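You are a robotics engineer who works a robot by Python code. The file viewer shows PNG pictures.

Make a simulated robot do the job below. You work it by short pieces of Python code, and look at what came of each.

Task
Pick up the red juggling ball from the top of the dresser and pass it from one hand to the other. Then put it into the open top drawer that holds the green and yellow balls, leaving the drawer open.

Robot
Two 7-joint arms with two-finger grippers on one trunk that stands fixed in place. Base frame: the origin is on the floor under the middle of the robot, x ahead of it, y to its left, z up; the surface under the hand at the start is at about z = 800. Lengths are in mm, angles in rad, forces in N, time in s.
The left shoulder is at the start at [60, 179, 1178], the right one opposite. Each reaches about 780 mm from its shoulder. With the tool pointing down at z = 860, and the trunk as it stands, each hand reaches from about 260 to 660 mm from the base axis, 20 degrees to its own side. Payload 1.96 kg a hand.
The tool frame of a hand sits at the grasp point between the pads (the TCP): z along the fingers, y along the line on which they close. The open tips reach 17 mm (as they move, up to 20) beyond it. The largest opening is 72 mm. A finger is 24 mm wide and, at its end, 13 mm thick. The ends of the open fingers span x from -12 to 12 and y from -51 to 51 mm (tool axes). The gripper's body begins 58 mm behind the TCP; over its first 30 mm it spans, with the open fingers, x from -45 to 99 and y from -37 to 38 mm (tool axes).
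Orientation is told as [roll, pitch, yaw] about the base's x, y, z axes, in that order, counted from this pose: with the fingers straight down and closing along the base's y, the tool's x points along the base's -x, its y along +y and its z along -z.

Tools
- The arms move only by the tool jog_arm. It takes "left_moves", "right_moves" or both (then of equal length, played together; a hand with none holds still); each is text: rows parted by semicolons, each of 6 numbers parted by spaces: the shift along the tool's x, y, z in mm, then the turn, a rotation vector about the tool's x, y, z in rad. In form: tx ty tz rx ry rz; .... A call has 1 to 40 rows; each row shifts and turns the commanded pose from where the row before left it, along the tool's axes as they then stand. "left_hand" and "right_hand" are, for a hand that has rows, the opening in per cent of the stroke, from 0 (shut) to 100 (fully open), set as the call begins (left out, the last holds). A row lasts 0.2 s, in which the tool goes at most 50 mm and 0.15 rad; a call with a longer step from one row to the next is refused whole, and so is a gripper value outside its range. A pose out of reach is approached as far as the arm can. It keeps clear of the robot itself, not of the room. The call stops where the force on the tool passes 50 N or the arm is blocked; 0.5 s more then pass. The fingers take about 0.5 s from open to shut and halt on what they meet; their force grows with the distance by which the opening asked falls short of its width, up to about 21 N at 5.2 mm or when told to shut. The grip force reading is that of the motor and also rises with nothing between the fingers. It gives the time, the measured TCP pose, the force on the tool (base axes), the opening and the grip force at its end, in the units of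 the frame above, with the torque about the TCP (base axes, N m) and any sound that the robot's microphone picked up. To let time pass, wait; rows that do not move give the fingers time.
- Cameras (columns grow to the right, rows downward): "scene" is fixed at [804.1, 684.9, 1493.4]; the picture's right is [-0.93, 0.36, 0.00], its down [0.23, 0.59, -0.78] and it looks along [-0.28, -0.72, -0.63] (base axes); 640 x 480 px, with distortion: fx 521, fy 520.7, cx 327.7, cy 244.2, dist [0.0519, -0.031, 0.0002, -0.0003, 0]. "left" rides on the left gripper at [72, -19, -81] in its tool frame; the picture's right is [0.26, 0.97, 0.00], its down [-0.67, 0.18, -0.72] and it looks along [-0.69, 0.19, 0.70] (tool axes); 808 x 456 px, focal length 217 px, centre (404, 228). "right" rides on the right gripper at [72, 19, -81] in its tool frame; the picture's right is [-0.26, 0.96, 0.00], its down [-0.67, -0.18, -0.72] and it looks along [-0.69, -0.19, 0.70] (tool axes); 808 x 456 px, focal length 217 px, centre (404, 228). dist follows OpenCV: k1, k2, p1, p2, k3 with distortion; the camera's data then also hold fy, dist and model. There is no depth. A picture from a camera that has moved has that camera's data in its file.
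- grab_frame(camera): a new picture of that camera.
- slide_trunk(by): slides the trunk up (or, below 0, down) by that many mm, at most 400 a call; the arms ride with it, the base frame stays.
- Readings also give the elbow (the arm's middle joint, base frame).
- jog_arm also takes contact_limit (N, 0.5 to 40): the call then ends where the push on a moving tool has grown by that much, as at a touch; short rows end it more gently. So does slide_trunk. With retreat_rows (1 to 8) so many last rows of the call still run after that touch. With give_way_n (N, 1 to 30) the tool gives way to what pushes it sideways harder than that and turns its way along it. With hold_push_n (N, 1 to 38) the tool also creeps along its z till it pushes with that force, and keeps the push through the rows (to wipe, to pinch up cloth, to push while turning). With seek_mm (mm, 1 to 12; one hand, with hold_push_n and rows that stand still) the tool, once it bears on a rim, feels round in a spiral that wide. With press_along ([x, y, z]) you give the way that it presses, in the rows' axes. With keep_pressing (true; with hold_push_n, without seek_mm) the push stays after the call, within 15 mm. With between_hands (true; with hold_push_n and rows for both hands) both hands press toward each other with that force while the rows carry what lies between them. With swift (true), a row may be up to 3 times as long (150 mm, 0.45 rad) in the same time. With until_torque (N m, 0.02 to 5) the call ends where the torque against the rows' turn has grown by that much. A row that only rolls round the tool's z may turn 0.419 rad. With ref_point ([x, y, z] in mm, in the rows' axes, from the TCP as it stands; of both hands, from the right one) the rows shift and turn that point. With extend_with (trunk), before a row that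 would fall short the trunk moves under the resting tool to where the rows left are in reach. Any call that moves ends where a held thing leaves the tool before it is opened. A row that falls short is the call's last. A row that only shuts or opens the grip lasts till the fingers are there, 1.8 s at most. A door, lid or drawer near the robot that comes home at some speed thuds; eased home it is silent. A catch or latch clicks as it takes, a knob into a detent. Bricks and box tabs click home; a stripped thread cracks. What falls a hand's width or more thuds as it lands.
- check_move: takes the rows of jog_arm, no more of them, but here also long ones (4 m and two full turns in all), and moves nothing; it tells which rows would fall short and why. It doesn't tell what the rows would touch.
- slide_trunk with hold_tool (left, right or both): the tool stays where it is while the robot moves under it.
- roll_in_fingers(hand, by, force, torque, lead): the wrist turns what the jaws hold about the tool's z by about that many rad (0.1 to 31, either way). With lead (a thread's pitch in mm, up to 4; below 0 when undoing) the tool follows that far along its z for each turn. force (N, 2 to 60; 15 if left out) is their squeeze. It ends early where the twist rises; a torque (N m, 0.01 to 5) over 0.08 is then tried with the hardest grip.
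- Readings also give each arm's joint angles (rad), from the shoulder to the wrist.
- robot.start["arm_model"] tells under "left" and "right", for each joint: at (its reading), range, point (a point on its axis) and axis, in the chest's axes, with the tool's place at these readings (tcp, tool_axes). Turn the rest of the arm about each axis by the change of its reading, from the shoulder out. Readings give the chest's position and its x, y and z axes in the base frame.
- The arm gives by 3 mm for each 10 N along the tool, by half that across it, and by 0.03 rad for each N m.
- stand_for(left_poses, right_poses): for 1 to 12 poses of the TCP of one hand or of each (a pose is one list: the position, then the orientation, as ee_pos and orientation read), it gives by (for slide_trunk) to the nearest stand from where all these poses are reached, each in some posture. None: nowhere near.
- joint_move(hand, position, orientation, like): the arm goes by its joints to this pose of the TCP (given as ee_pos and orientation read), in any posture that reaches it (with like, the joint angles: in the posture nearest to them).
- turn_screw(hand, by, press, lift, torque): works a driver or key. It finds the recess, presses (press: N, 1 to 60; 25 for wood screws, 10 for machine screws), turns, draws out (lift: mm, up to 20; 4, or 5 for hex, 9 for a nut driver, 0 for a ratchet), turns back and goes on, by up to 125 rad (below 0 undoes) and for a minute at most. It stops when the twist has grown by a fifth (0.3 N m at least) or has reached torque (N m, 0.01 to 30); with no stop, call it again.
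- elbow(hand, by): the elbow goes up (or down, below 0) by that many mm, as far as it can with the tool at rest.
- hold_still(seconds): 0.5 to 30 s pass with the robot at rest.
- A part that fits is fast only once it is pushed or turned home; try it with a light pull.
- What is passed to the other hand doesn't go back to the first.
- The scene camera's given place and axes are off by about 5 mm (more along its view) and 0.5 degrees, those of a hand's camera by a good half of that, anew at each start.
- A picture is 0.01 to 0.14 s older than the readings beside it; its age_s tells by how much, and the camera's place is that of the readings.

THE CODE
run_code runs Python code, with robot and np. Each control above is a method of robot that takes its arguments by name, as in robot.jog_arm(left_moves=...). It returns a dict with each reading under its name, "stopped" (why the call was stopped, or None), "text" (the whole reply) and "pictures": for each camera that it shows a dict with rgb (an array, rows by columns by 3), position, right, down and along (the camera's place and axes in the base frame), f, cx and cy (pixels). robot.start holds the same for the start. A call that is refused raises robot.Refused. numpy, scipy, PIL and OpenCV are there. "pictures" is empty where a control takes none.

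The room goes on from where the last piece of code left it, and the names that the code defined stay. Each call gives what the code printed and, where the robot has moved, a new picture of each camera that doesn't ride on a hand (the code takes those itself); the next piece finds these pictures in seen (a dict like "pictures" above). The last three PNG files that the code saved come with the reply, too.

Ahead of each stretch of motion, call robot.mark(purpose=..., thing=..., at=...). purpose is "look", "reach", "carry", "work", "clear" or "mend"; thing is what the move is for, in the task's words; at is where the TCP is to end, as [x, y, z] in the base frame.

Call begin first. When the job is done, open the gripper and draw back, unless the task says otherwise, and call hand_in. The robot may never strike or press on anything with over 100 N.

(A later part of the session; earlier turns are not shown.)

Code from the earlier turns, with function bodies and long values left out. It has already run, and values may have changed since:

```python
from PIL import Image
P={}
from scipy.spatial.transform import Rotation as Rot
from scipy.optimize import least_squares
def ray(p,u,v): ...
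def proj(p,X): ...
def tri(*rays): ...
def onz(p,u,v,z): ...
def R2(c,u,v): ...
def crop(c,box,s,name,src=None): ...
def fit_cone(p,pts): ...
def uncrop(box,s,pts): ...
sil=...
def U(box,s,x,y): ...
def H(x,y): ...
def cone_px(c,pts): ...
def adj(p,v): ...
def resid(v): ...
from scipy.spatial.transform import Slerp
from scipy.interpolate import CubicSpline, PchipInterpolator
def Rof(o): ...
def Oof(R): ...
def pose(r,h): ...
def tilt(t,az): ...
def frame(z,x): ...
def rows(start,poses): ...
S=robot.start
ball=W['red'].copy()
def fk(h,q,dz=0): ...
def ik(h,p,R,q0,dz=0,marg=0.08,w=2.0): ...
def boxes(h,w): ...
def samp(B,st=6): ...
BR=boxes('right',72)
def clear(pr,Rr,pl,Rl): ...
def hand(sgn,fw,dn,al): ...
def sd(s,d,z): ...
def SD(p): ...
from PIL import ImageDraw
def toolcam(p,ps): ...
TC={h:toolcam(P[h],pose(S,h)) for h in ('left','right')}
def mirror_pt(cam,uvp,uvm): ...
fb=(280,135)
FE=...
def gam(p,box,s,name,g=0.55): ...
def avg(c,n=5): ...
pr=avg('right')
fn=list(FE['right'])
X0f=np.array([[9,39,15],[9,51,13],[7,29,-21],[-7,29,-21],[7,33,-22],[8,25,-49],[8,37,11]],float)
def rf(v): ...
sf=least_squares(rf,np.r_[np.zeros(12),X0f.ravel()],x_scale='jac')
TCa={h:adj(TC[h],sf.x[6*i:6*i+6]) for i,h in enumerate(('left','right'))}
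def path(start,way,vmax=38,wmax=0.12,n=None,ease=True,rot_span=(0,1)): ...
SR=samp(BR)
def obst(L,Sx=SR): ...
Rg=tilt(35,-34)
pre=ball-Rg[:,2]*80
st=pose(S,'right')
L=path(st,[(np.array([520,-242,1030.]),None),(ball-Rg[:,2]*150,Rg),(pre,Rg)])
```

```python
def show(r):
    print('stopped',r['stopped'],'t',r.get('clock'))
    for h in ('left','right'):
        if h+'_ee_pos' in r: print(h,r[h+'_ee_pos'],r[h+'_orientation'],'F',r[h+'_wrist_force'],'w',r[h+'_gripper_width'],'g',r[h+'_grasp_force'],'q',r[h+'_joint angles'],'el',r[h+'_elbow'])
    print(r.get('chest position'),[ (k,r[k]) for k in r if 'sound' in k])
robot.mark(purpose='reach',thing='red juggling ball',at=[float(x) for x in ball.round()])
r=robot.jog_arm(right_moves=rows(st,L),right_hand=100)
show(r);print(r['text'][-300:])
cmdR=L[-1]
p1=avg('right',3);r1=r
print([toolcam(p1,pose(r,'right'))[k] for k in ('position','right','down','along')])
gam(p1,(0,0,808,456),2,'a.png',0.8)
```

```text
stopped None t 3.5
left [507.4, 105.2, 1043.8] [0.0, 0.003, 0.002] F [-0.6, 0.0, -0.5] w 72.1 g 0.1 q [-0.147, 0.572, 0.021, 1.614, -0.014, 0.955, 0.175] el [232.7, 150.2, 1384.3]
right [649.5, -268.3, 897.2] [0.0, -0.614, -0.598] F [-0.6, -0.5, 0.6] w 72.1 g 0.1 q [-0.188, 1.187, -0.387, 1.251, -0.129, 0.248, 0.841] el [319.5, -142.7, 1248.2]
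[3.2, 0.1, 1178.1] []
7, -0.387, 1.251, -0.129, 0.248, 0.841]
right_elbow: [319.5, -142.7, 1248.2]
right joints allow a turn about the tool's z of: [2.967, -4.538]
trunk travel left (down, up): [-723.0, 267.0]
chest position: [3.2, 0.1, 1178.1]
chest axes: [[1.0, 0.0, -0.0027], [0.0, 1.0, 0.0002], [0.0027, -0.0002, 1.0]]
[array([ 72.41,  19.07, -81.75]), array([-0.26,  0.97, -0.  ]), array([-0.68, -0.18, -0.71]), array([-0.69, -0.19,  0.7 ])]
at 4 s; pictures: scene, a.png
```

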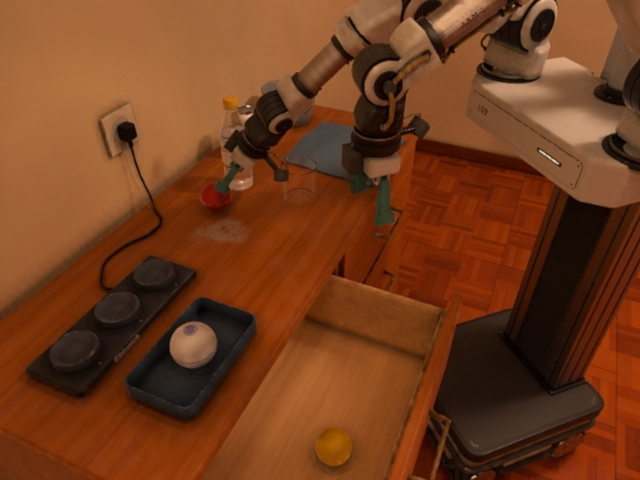

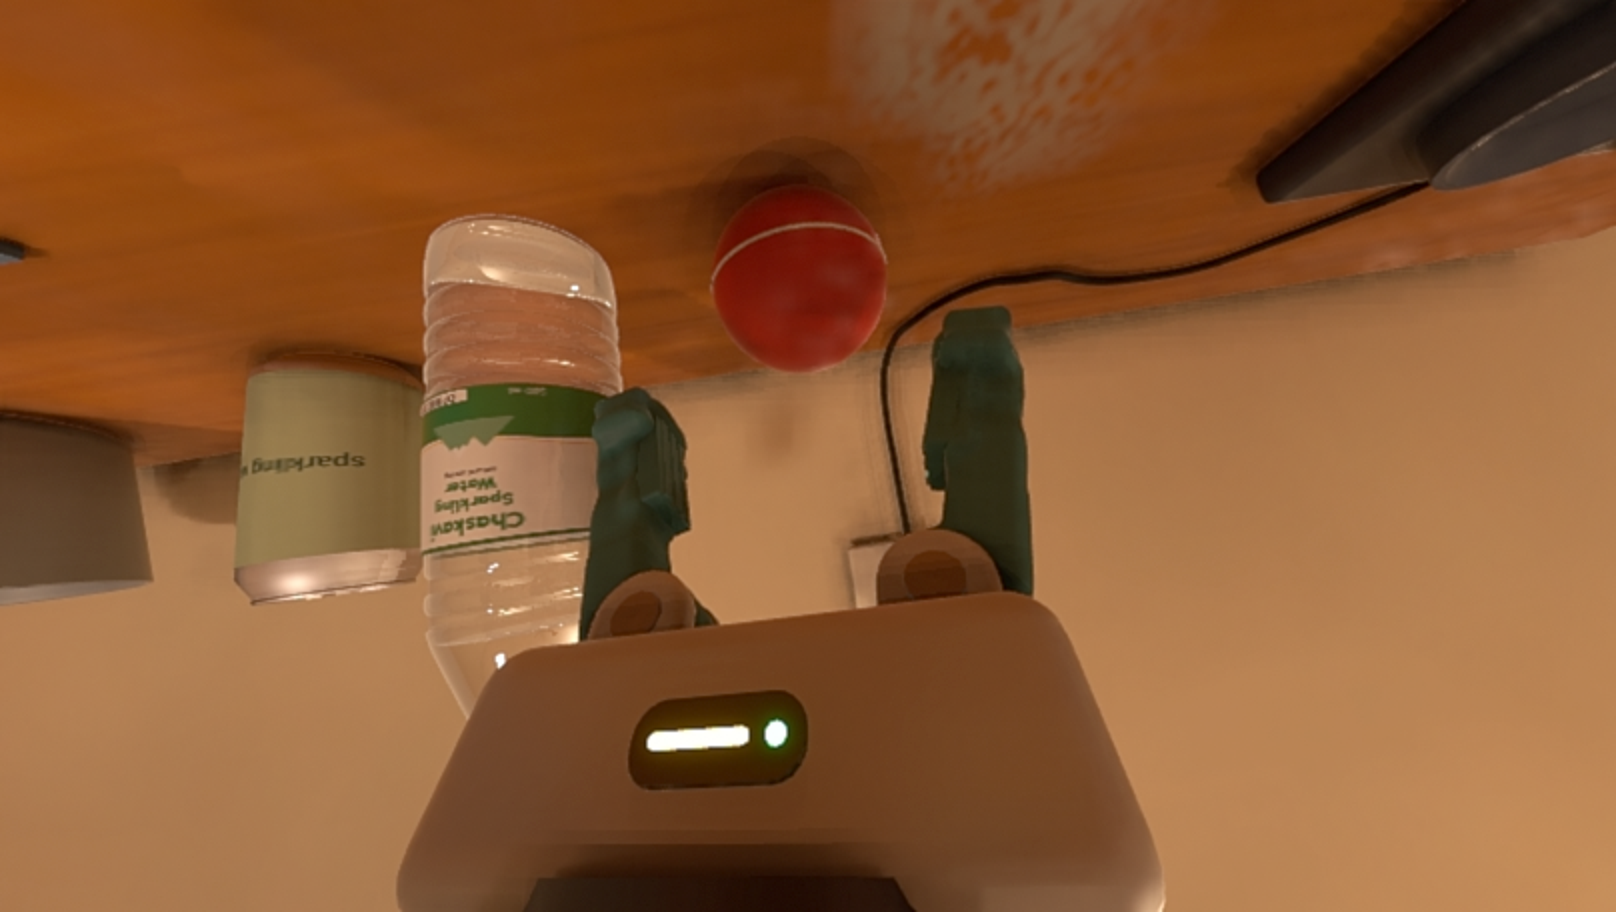

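```python
from scipy.ndimage import map_coordinates, gaussian_filter
def outline(p,c0,r0,angs=None,win=7):
    a=p['rgb'].astype(float);a=gaussian_filter(a,(0.6,0.6,0))
    f=(a[...,1]+1)/(a[...,0]+8)
    pts=[]
    for th in (angs if angs is not None else np.arange(0,360,6)):
        d=np.array([np.cos(np.radians(th)),np.sin(np.radians(th))]);rr=np.arange(r0-win,r0+win,0.2)
        xy=np.array(c0)+rr[:,None]*d;v=map_coordinates(f,[xy[:,1],xy[:,0]],order=1);g=np.gradient(v)
        pts.append(xy[np.argmax(g)])
    return np.array(pts)
def robust_cone(cam,pts):
    keep=np.ones(len(pts),bool)
    for it in range(5):
        ax,a,s=fit_cone(cam,pts[keep]);e=np.array([np.arccos(ray(cam,*q)[1]@ax)-a for q in pts]);keep=np.abs(e)<max(1.8*s,0.002)
    return ax,a,s,keep
pts=outline(p1,(399.5,138.5),45)
ax,a,s,keep=robust_cone(TCa['right'],pts);print(np.degrees(a),s*217,keep.sum())
t1,R1=pose(r1,'right')
for dia in (64,65.5,67):
    X=TCa['right']['position']+ax*dia/2/np.sin(a);print(dia,'tool',X,'base',t1+R1@X)
# two views of the same camera
def world(cam,ps):
    t,R=ps;q=dict(cam);q['position']=t+R@cam['position']
    for k in ['right','down','along']: q[k]=R@cam[k]
    return q
c0=world(TCa['right'],pose(S,'right'));c1=world(TCa['right'],(t1,R1));cl=world(TCa['left'],pose(S,'left'))
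a0=fit_cone(c0,sil['right']);al=fit_cone(cl,sil['left'])
X,e=tri((c0['position'],a0[0]),(c1['position'],R1@ax),(cl['position'],al[0]));print(X,e,'tool',R1.T@(X-t1),'dia',2*np.linalg.norm(X-c1['position'])*np.sin(a))
im=gam(p1,(340,80,460,200),8,'a.png',0.7);d=ImageDraw.Draw(im)
for q,k in zip(pts,keep):
    x,y=(q[0]+.5-340)*8,(q[1]+.5-80)*8;d.ellipse((x-2,y-2,x+2,y+2),fill='cyan' if k else 'blue')
im.save('a.png')
```

```text
10.308702082127848 0.24347405322085652 42
64 tool [-2.09 -0.69 81.69] base [ 689.42 -296.33  831.64]
65.5 tool [-3.73 -1.22 85.51] base [ 692.05 -298.76  829.46]
67 tool [-5.38 -1.75 89.32] base [ 694.68 -301.19  827.29]
[ 686.88 -292.99  833.47] [0.3, 0.9, 0.7] tool [ 0.1   0.64 77.9 ] dia 62.398288681546795
at 4 s; pictures: a.png
```

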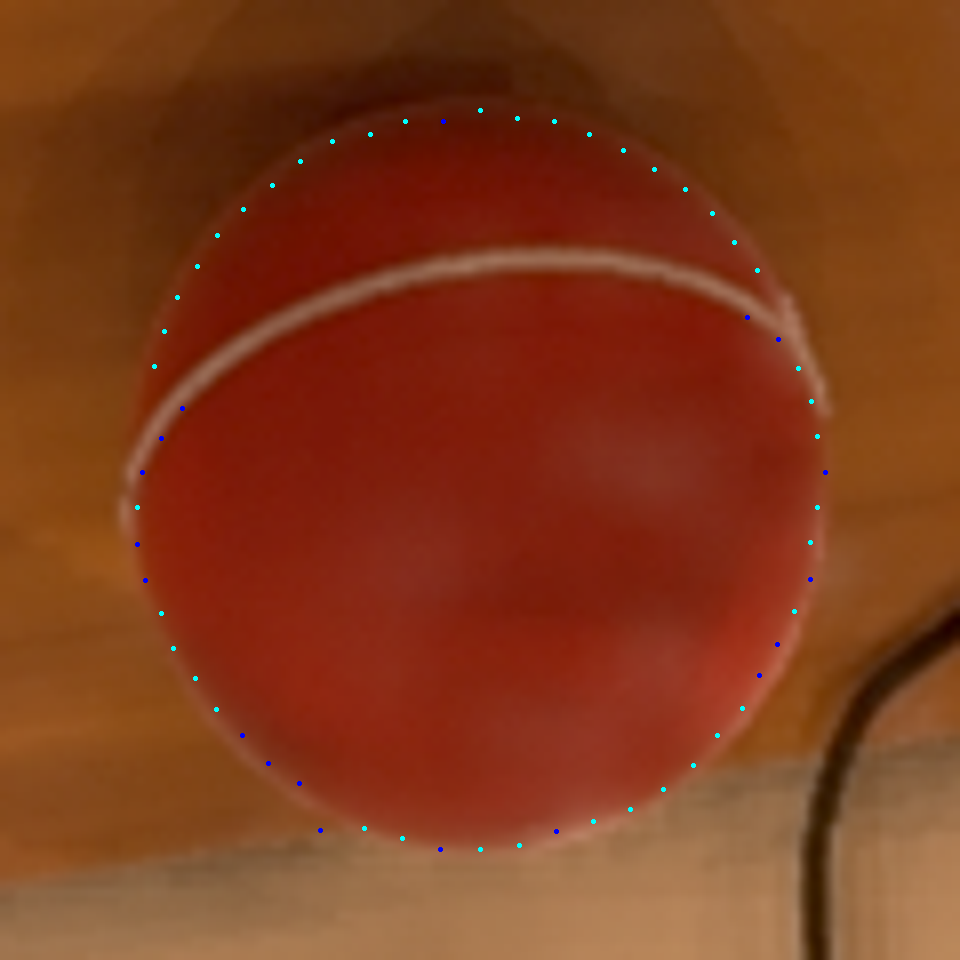

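```python
robot.mark(purpose='reach',thing='red juggling ball',at=[686,-292,835])
r=robot.jog_arm(right_moves='0 0.1 16 0 0 0; 0 0.1 24 0 0 0; 0 0.1 20 0 0 0; 0 0 11 0 0 0; 0 0 5 0 0 0')
show(r);r2=r
p2=avg('right',3)
im=gam(p2,(270,110,550,340),5,'a.png',0.7);d=ImageDraw.Draw(im)
def drawball(d,cam,c,rad,box,s,col):
    v=np.array(c)-cam['position'];D=np.linalg.norm(v);v/=D;a=np.arcsin(rad/D);e1=np.cross(v,[0.3,0.5,0.1]);e1/=np.linalg.norm(e1);e2=np.cross(v,e1)
    for th in np.radians(np.arange(0,360,6)):
        u=proj(cam,cam['position']+100*(v*np.cos(a)+np.sin(a)*(e1*np.cos(th)+e2*np.sin(th))));x,y=(u[0]+.5-box[0])*s,(u[1]+.5-box[1])*s;d.ellipse((x-2,y-2,x+2,y+2),fill=col)
drawball(d,TCa['right'],[0,0,2],32,(270,110),5,'cyan');im.save('a.png')
```

```text
stopped None t 5.0
left [507.2, 105.6, 1043.8] [0.0, 0.003, 0.002] F [0.2, -0.7, 1.0] w 72.1 g 0.0 q [-0.147, 0.572, 0.021, 1.616, -0.014, 0.953, 0.175] el [236.4, 152.6, 1387.3]
right [688.3, -294.8, 835.1] [0.002, -0.614, -0.6] F [0.0, 1.9, 1.4] w 72.1 g 0.1 q [-0.03, 1.536, -0.335, 0.728, -0.117, 0.389, 0.798] el [328.6, -181.3, 1154.5]
[3.1, 0.5, 1178.2] []
at 5 s; pictures: scene, a.png
```

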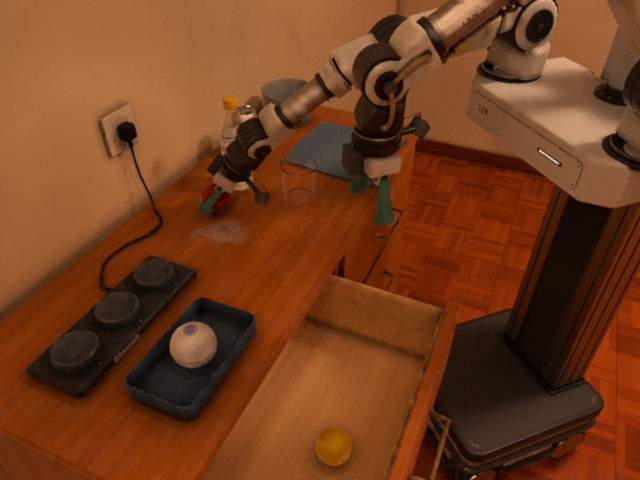

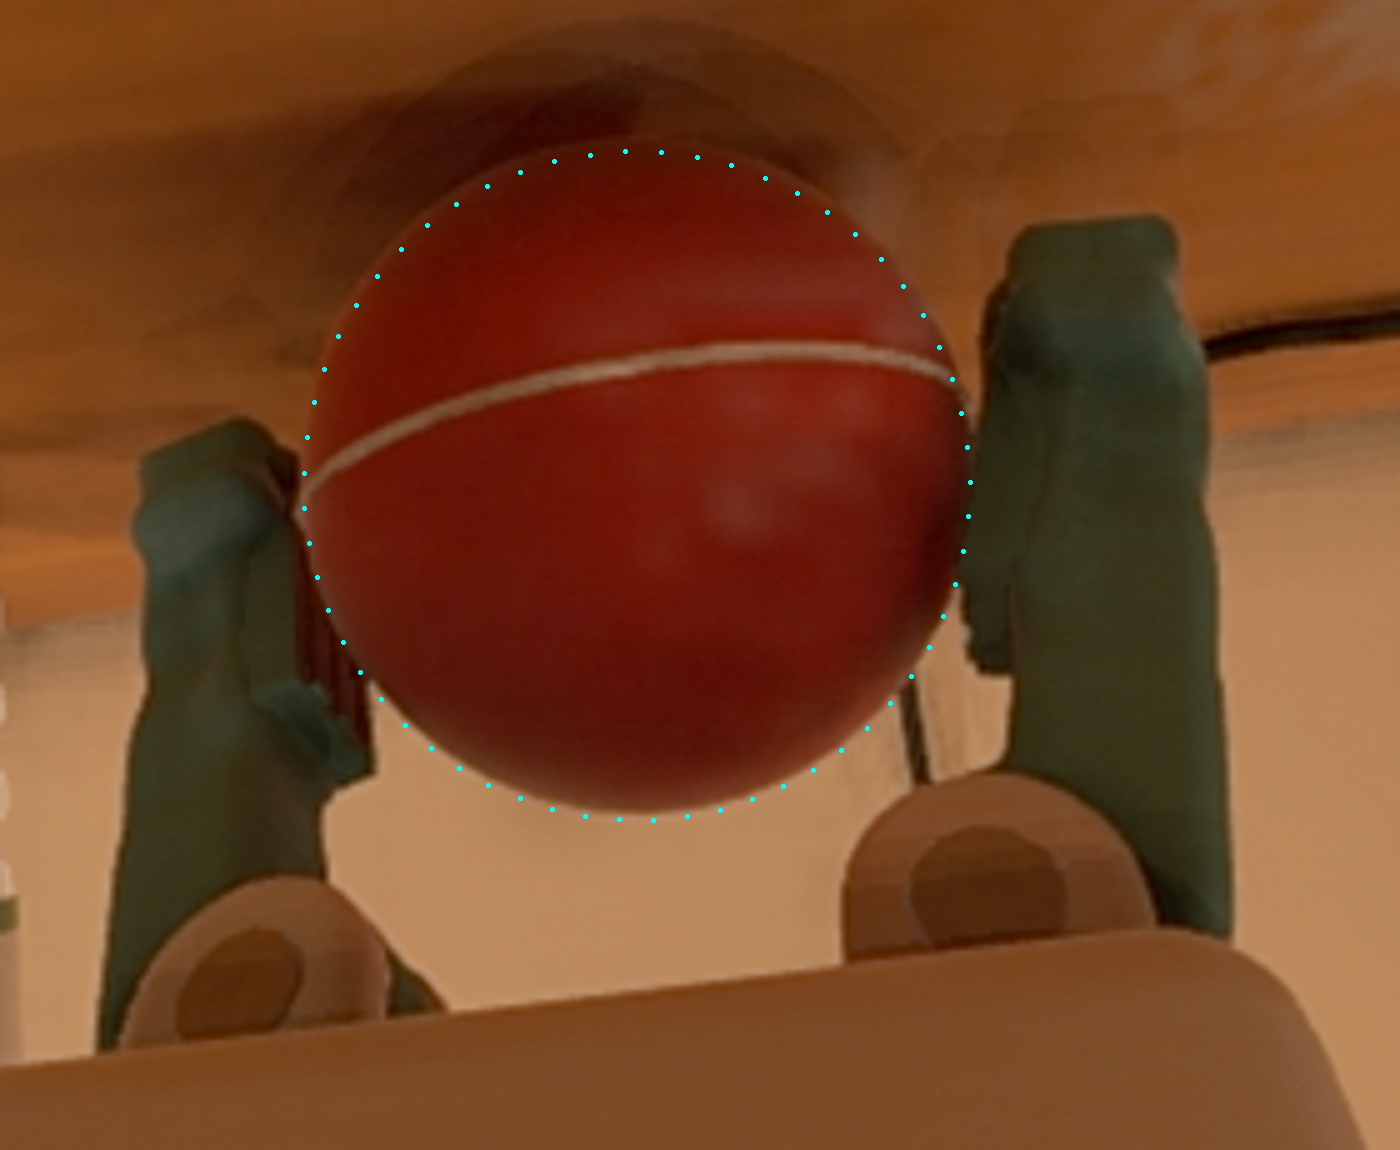

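```python
robot.mark(purpose='reach',thing='red juggling ball',at=[688,-295,835])
r=robot.jog_arm(right_moves='0 0 0 0 0 0',right_hand=76)
show(r);r3=r
p3=avg('right',3)
im=gam(p3,(270,110,550,340),5,'a.png',0.7);d=ImageDraw.Draw(im)
drawball(d,TCa['right'],[1,0,2.5],32,(270,110),5,'cyan');im.save('a.png')
```

```text
stopped None t 5.7
left [507.3, 105.5, 1043.8] [0.0, 0.003, 0.001] F [0.1, 0.4, 0.8] w 72.1 g 0.1 q [-0.147, 0.572, 0.021, 1.614, -0.014, 0.955, 0.175] el [233.3, 149.6, 1384.8]
right [688.4, -294.2, 835.8] [0.006, -0.611, -0.6] F [1.9, 2.1, 3.8] w 69.4 g 20.9 q [-0.028, 1.539, -0.332, 0.721, -0.115, 0.391, 0.796] el [330.9, -180.8, 1156.9]
[3.1, 0.5, 1178.2] []
at 6 s; pictures: scene, a.png
```

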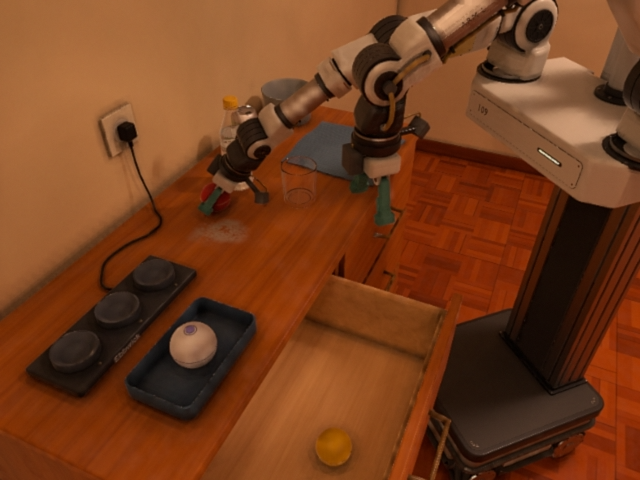

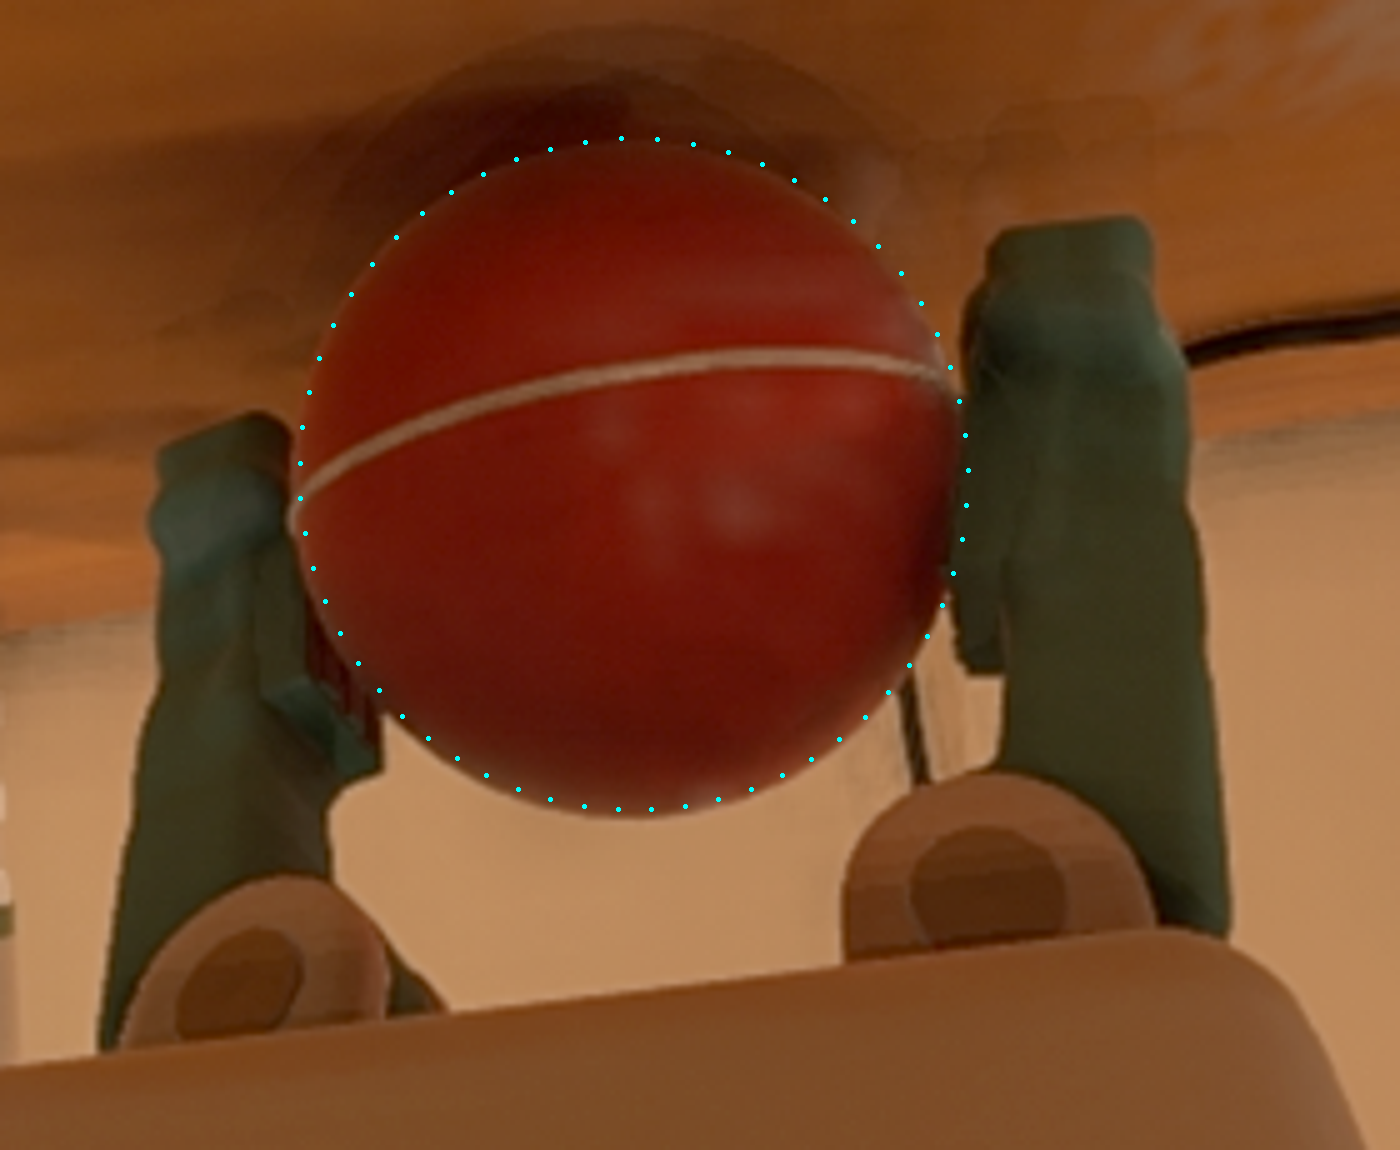

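```python
stR=pose(r3,'right');stL=pose(r3,'left')
Hc=np.array([420,0,1060.])
Rr=hand(1,5,4,42);Rl=hand(-1,5,4,-48)
print(Rot.from_matrix(stR[1].T@Rr).magnitude(),Rot.from_matrix(stL[1].T@Rl).magnitude(),clear(np.zeros(3),Rr,np.zeros(3),Rl))
LR=path(stR,[(stR[0]+[-12,10,55],stR[1]),(np.array([610,-215,1005.]),None),(Hc,Rr)],vmax=40,wmax=0.12)
n=len(LR)
preL=Hc-Rl[:,2]*88
LL=path(stL,[(np.array([468,118,1056.]),None),(preL,Rl)],n=n)
print(n,obst(LR));print(np.array([p for p,R in LR]));print(np.array([p for p,R in LL]))
print([round(clear(*a,*b)) for a,b in zip(LR,LL)])
print(max(Rot.from_matrix(a[1].T@b[1]).magnitude() for a,b in zip(LL,LL[1:])))
D=sd(475,275,597);Rd=tilt(0,20)
print(robot.check_move(right_moves=rows(stR,LR+[(Hc-Rr[:,2]*80,Rr)]))['text'])
print(robot.check_move(left_moves=rows(stL,LL+[(Hc,Rl),(D+[0,0,260],Rd),(D+[0,0,130],Rd)]))['text'])
print(robot.check_move(right_moves=rows(stR,LR),left_moves=rows(stL,LL))['text'])
q=np.array(r3['right_joint angles']);q2=np.array(r3['left_joint angles'])
for a,b in zip(LR,LL):
    q,e=ik('right',*a,q);q2,e2=ik('left',*b,q2);print(q,fk('right',q)[2][3].round(),q2,fk('left',q2)[2][3].round())
```

```text
1.915319293440768 1.6476645470245734 20.477778301607298
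24 {'glass': 37, 'bottle': 26, 'minz': 820}
[[ 686.79 -292.95  844.5 ]
 [ 684.55 -291.19  856.18]
 [ 681.55 -288.73  870.49]
 [ 677.48 -285.18  886.96]
 [ 671.87 -279.94  905.06]
 [ 664.42 -272.62  924.2 ]
 [ 655.06 -263.1   943.76]
 [ 643.84 -251.39  963.09]
 [ 630.92 -237.65  981.51]
 [ 616.58 -222.17  998.35]
 [ 601.16 -205.31 1013.  ]
 [ 584.96 -187.42 1025.2 ]
 [ 568.2  -168.74 1035.04]
 [ 551.12 -149.57 1042.71]
 [ 533.98 -130.22 1048.47]
 [ 517.04 -111.02 1052.62]
 [ 500.58  -92.28 1055.47]
 [ 484.86  -74.34 1057.34]
 [ 470.15  -57.51 1058.5 ]
 [ 456.69  -42.09 1059.17]
 [ 444.73  -28.37 1059.56]
 [ 434.48  -16.62 1059.78]
 [ 426.17   -7.08 1059.91]
 [ 420.     -0.   1060.  ]]
[[ 505.53  106.35 1044.39]
 [ 503.14  107.49 1045.19]
 [ 500.2   108.88 1046.17]
 [ 496.76  110.45 1047.31]
 [ 492.87  112.13 1048.58]
 [ 488.61  113.82 1049.95]
 [ 484.03  115.39 1051.39]
 [ 479.19  116.71 1052.86]
 [ 474.16  117.64 1054.32]
 [ 469.01  118.   1055.74]
 [ 463.79  117.69 1057.06]
 [ 458.55  116.68 1058.29]
 [ 453.36  115.05 1059.42]
 [ 448.26  112.88 1060.44]
 [ 443.28  110.3  1061.37]
 [ 438.5   107.42 1062.21]
 [ 433.93  104.37 1062.96]
 [ 429.65  101.28 1063.63]
 [ 425.68   98.26 1064.23]
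 [ 422.08   95.42 1064.75]
 [ 418.9    92.85 1065.21]
 [ 416.18   90.62 1065.6 ]
 [ 413.98   88.8  1065.91]
 [ 412.35   87.45 1066.14]]
[240, 238, 235, 231, 237, 236, 229, 224, 221, 212, 202, 193, 186, 179, 173, 167, 156, 136, 118, 102, 87, 75, 65, 58]
0.09080986822757708
every row is in reach
every row is in reach
every row is in reach
[-0.03  1.51 -0.33  0.75 -0.12  0.39  0.79] [ 333. -181. 1161.] [-0.12  0.55  0.04  1.67  0.    0.88  0.14] [ 229.  157. 1391.]
[-0.05  1.46 -0.33  0.82 -0.12  0.38  0.79] [ 333. -177. 1177.] [-0.06  0.54  0.1   1.68  0.    0.88  0.12] [ 228.  165. 1392.]
[-0.07  1.39 -0.33  0.9  -0.12  0.36  0.78] [ 332. -172. 1194.] [-0.02  0.52  0.12  1.7   0.04  0.87  0.06] [ 225.  171. 1394.]
[-0.09  1.32 -0.33  0.99 -0.12  0.35  0.78] [ 330. -167. 1213.] [ 0.03  0.5   0.15  1.74  0.09  0.83 -0.02] [ 220.  178. 1399.]
[-0.04  1.23 -0.25  1.06 -0.11  0.36  0.71] [ 326. -178. 1237.] [ 0.09  0.47  0.19  1.79  0.15  0.79 -0.12] [ 214.  186. 1402.]
[ 0.04  1.14 -0.13  1.13 -0.08  0.4   0.61] [ 320. -194. 1261.] [ 0.16  0.45  0.23  1.83  0.23  0.75 -0.23] [ 208.  194. 1406.]
[ 0.12  1.05 -0.02  1.19 -0.04  0.44  0.53] [ 311. -210. 1281.] [ 0.24  0.44  0.28  1.88  0.32  0.73 -0.36] [ 203.  203. 1408.]
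[0.2  0.98 0.09 1.26 0.02 0.49 0.45] [ 300. -225. 1300.] [ 0.33  0.43  0.34  1.92  0.42  0.71 -0.51] [ 198.  213. 1410.]
[0.28 0.92 0.19 1.32 0.08 0.55 0.39] [ 288. -238. 1315.] [ 0.42  0.42  0.4   1.96  0.52  0.71 -0.66] [ 194.  223. 1411.]
[0.36 0.87 0.28 1.37 0.15 0.6  0.33] [ 277. -250. 1327.] [ 0.5   0.43  0.45  1.99  0.63  0.71 -0.82] [ 190.  233. 1411.]
[0.44 0.83 0.37 1.43 0.23 0.65 0.29] [ 266. -261. 1337.] [ 0.59  0.44  0.5   2.02  0.72  0.73 -0.97] [ 188.  243. 1409.]
[0.51 0.8  0.45 1.5  0.31 0.7  0.24] [ 256. -271. 1344.] [ 0.66  0.46  0.55  2.05  0.8   0.76 -1.11] [ 187.  254. 1406.]
[0.58 0.78 0.53 1.56 0.39 0.73 0.2 ] [ 247. -281. 1348.] [ 0.72  0.49  0.58  2.06  0.87  0.8  -1.23] [ 187.  265. 1402.]
[0.65 0.78 0.61 1.63 0.47 0.76 0.16] [ 239. -291. 1350.] [ 0.78  0.53  0.61  2.08  0.92  0.84 -1.34] [ 188.  276. 1397.]
[0.72 0.78 0.68 1.69 0.54 0.78 0.11] [ 233. -300. 1350.] [ 0.82  0.57  0.64  2.09  0.96  0.88 -1.44] [ 190.  287. 1391.]
[0.77 0.8  0.74 1.76 0.61 0.79 0.07] [ 229. -310. 1347.] [ 0.93  0.64  0.74  2.09  0.93  0.88 -1.49] [ 188.  310. 1378.]
[0.82 0.83 0.8  1.82 0.68 0.8  0.02] [ 226. -320. 1342.] [ 1.01  0.73  0.82  2.09  0.88  0.88 -1.53] [ 187.  332. 1363.]
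[ 0.86  0.87  0.85  1.88  0.73  0.8  -0.02] [ 225. -330. 1334.] [ 1.08  0.82  0.89  2.09  0.83  0.88 -1.55] [ 185.  352. 1346.]
[ 0.89  0.92  0.9   1.93  0.78  0.8  -0.07] [ 225. -339. 1324.] [ 1.13  0.91  0.94  2.09  0.77  0.88 -1.57] [ 182.  370. 1327.]
[ 0.91  0.97  0.93  1.97  0.82  0.8  -0.12] [ 226. -348. 1312.] [ 1.17  1.    0.98  2.08  0.71  0.88 -1.57] [ 180.  385. 1308.]
[ 0.93  1.03  0.95  2.01  0.86  0.79 -0.16] [ 228. -355. 1300.] [ 1.2   1.08  1.02  2.07  0.65  0.88 -1.56] [ 177.  398. 1289.]
[ 0.93  1.08  0.97  2.04  0.88  0.79 -0.2 ] [ 231. -361. 1288.] [ 1.23  1.16  1.05  2.07  0.58  0.88 -1.55] [ 174.  407. 1271.]
[ 0.94  1.13  0.98  2.06  0.91  0.78 -0.23] [ 233. -365. 1277.] [ 1.25  1.22  1.07  2.06  0.52  0.88 -1.53] [ 171.  415. 1254.]
[ 0.94  1.16  0.99  2.07  0.92  0.78 -0.26] [ 235. -368. 1268.] [ 1.27  1.28  1.09  2.06  0.47  0.88 -1.51] [ 168.  420. 1241.]
at 6 s; pictures: scene
```

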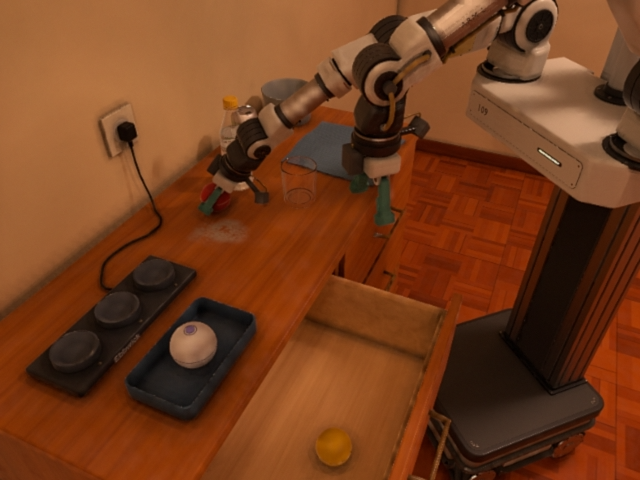

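```python
robot.mark(purpose='carry',thing='red juggling ball',at=[420,0,1060])
r=robot.jog_arm(right_moves=rows(stR,LR),left_moves=rows(stL,LL))
show(r);r4=r
p4=avg('left',3);p4r=avg('right',3)
gam(p4,(0,0,808,456),2,'a.png',0.8);gam(p4r,(0,0,808,456),2,'b.png',0.8)
```

```text
stopped None t 11.7
left [411.5, 88.2, 1066.2] [-1.468, -0.842, 0.014] F [-0.5, 0.4, -0.6] w 72.1 g 0.0 q [1.225, 1.182, 1.031, 2.07, 0.611, 0.922, -1.625] el [178.2, 410.7, 1262.2]
right [419.5, 0.8, 1057.4] [1.464, 0.732, -0.159] F [-1.4, -0.2, -1.3] w 69.4 g 20.6 q [0.955, 1.182, 1.004, 2.079, 0.89, 0.752, -0.241] el [232.2, -371.9, 1262.3]
[2.2, -0.2, 1178.6] []
at 12 s; pictures: scene, a.png, b.png
```

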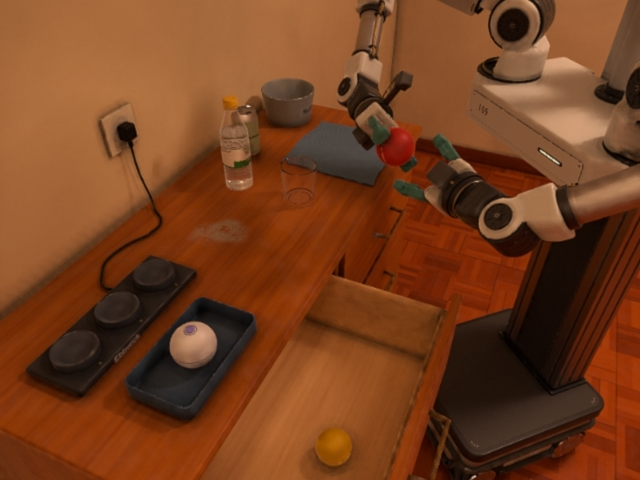

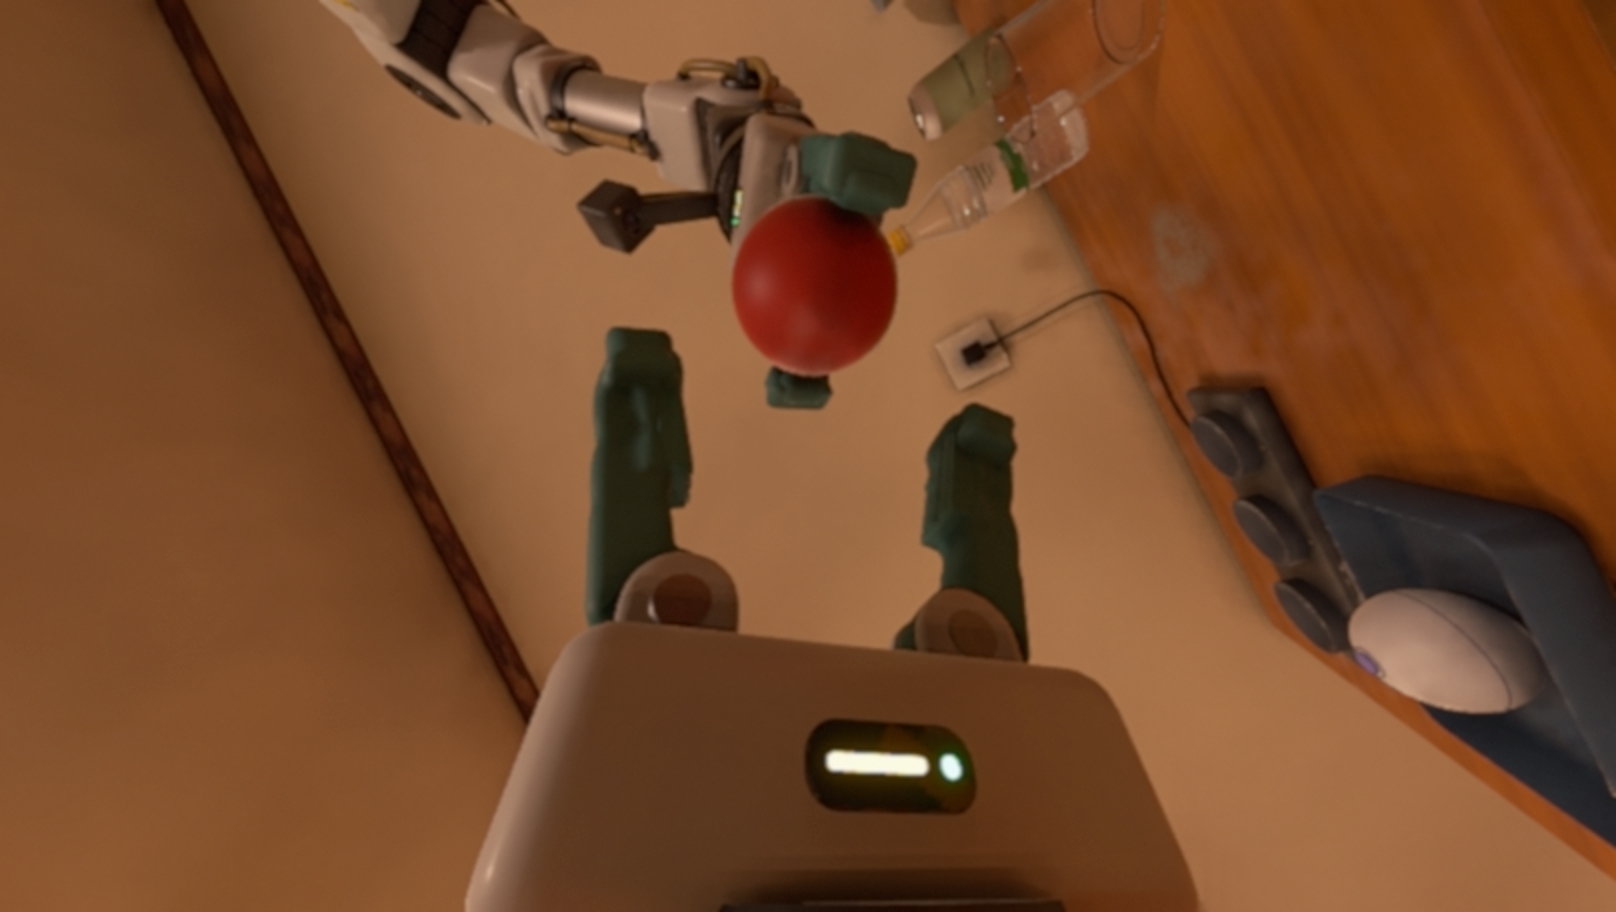

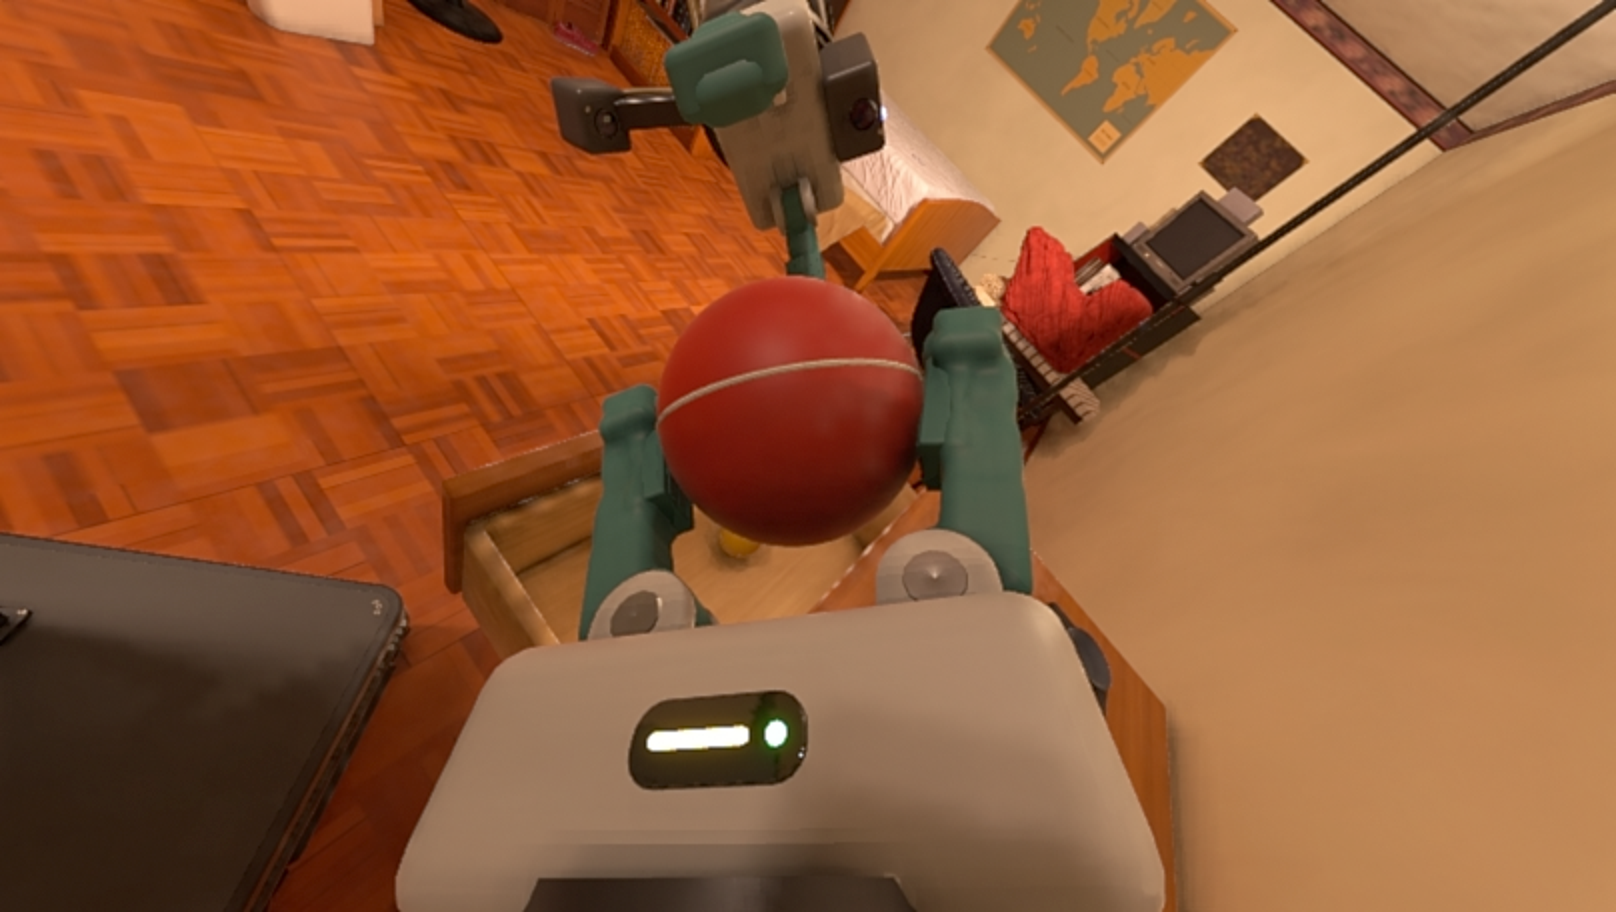

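```python
def outline2(p,c0,r0,angs,win=6):
    a=gaussian_filter(p['rgb'].astype(float),(0.5,0.5,0));f=a[...,1];pts=[]
    for th in angs:
        d=np.array([np.cos(np.radians(th)),np.sin(np.radians(th))]);rr=np.arange(r0-win,r0+win,0.1)
        xy=np.array(c0)+rr[:,None]*d;v=map_coordinates(f,[xy[:,1],xy[:,0]],order=3);pts.append(xy[np.argmax(np.gradient(v))])
    return np.array(pts)
pts=outline2(p4,(407,142),42.5,list(range(-45,70,6))+list(range(118,265,6)))
ax,a,s,keep=robust_cone(TCa['left'],pts);print(np.degrees(a),s*217,keep.sum())
tl,Rl_=pose(r4,'left');tr,Rr_=pose(r4,'right')
for dia in (63,64,65): print(dia,TCa['left']['position']+ax*dia/2/np.sin(a))
ptsr=outline2(p4r,(395.5,205),66.5,list(range(200,265,5))+list(range(290,320,5))+list(range(60,135,5)),win=4)
axr,ar,sr,kr=robust_cone(TCa['right'],ptsr)
for dia in (63,64,65):
    b=TCa['right']['position']+axr*dia/2/np.sin(ar);print('in right',dia,b,'-> left frame',Rl_.T@(tr+Rr_@b-tl),sr*217)
cl=world(TCa['left'],(tl,Rl_));cr=world(TCa['right'],(tr,Rr_))
X,e=tri((cl['position'],Rl_@ax),(cr['position'],Rr_@axr));print(X,e,Rl_.T@(X-tl),Rr_.T@(X-tr))
im=gam(p4,(350,60,470,210),7,'a.png',0.7);d=ImageDraw.Draw(im)
for q,k in zip(pts,keep):
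    x,y=(q[0]+.5-350)*7,(q[1]+.5-60)*7;d.ellipse((x-2,y-2,x+2,y+2),fill='cyan' if k else 'blue')
im.save('a.png')
```

```text
10.047861610793689 0.15248819110374046 43
63 [-0.47 -0.14 84.13]
64 [-1.63  0.21 86.73]
65 [-2.78  0.56 89.33]
in right 63 [ 1.73 -0.46  0.85] -> left frame [ 2.49  0.39 86.93] 0.2590326564764392
in right 64 [ 0.67 -0.81  2.15] -> left frame [ 2.84  1.71 85.9 ] 0.2590326564764392
in right 65 [-0.38 -1.16  3.46] -> left frame [ 3.19  3.03 84.87] 0.2590326564764392
[ 418.96    2.53 1059.68] [1.9, 1.9] [ 0.69  0.17 86.24] [2.12 1.32 1.49]
at 12 s; pictures: a.png
```

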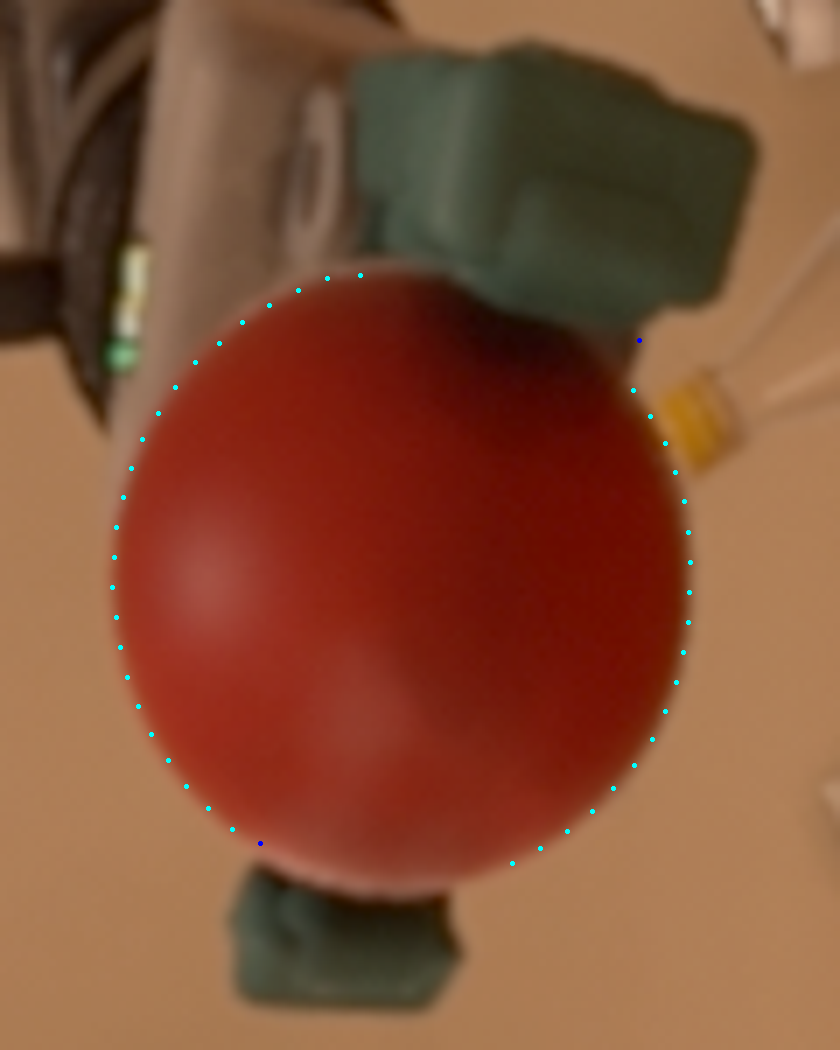

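```python
robot.mark(purpose='reach',thing='red juggling ball',at=[float(x) for x in (tl+Rl_[:,2]*82).round()])
r=robot.jog_arm(left_moves='0 0.1 16 0 0 0; 0 0.2 26 0 0 0; 0 0.1 22 0 0 0; 0 0 12 0 0 0; 0 0 5.5 0 0 0',left_hand=100)
show(r);r5=r
p5=avg('left',3);p5r=avg('right',3)
im=gam(p5,(270,90,550,340),5,'a.png',0.7);d=ImageDraw.Draw(im)
drawball(d,TCa['left'],[0,0,4.5],32,(270,90),5,'cyan');im.save('a.png')
gam(p5r,(250,40,570,340),4,'b.png',0.7)
```

```text
stopped None t 13.0
left [417.7, 6.9, 1061.0] [-1.469, -0.841, 0.015] F [-0.3, 0.7, 0.4] w 72.1 g 0.0 q [1.068, 1.326, 1.112, 2.087, 0.637, 0.665, -1.642] el [215.5, 397.7, 1231.3]
right [419.5, 0.4, 1057.4] [1.464, 0.732, -0.159] F [-0.2, 0.7, -1.4] w 69.4 g 21.3 q [0.955, 1.18, 1.004, 2.08, 0.89, 0.752, -0.241] el [232.2, -371.9, 1262.3]
[2.5, -0.5, 1178.4] []
at 13 s; pictures: scene, a.png, b.png
```

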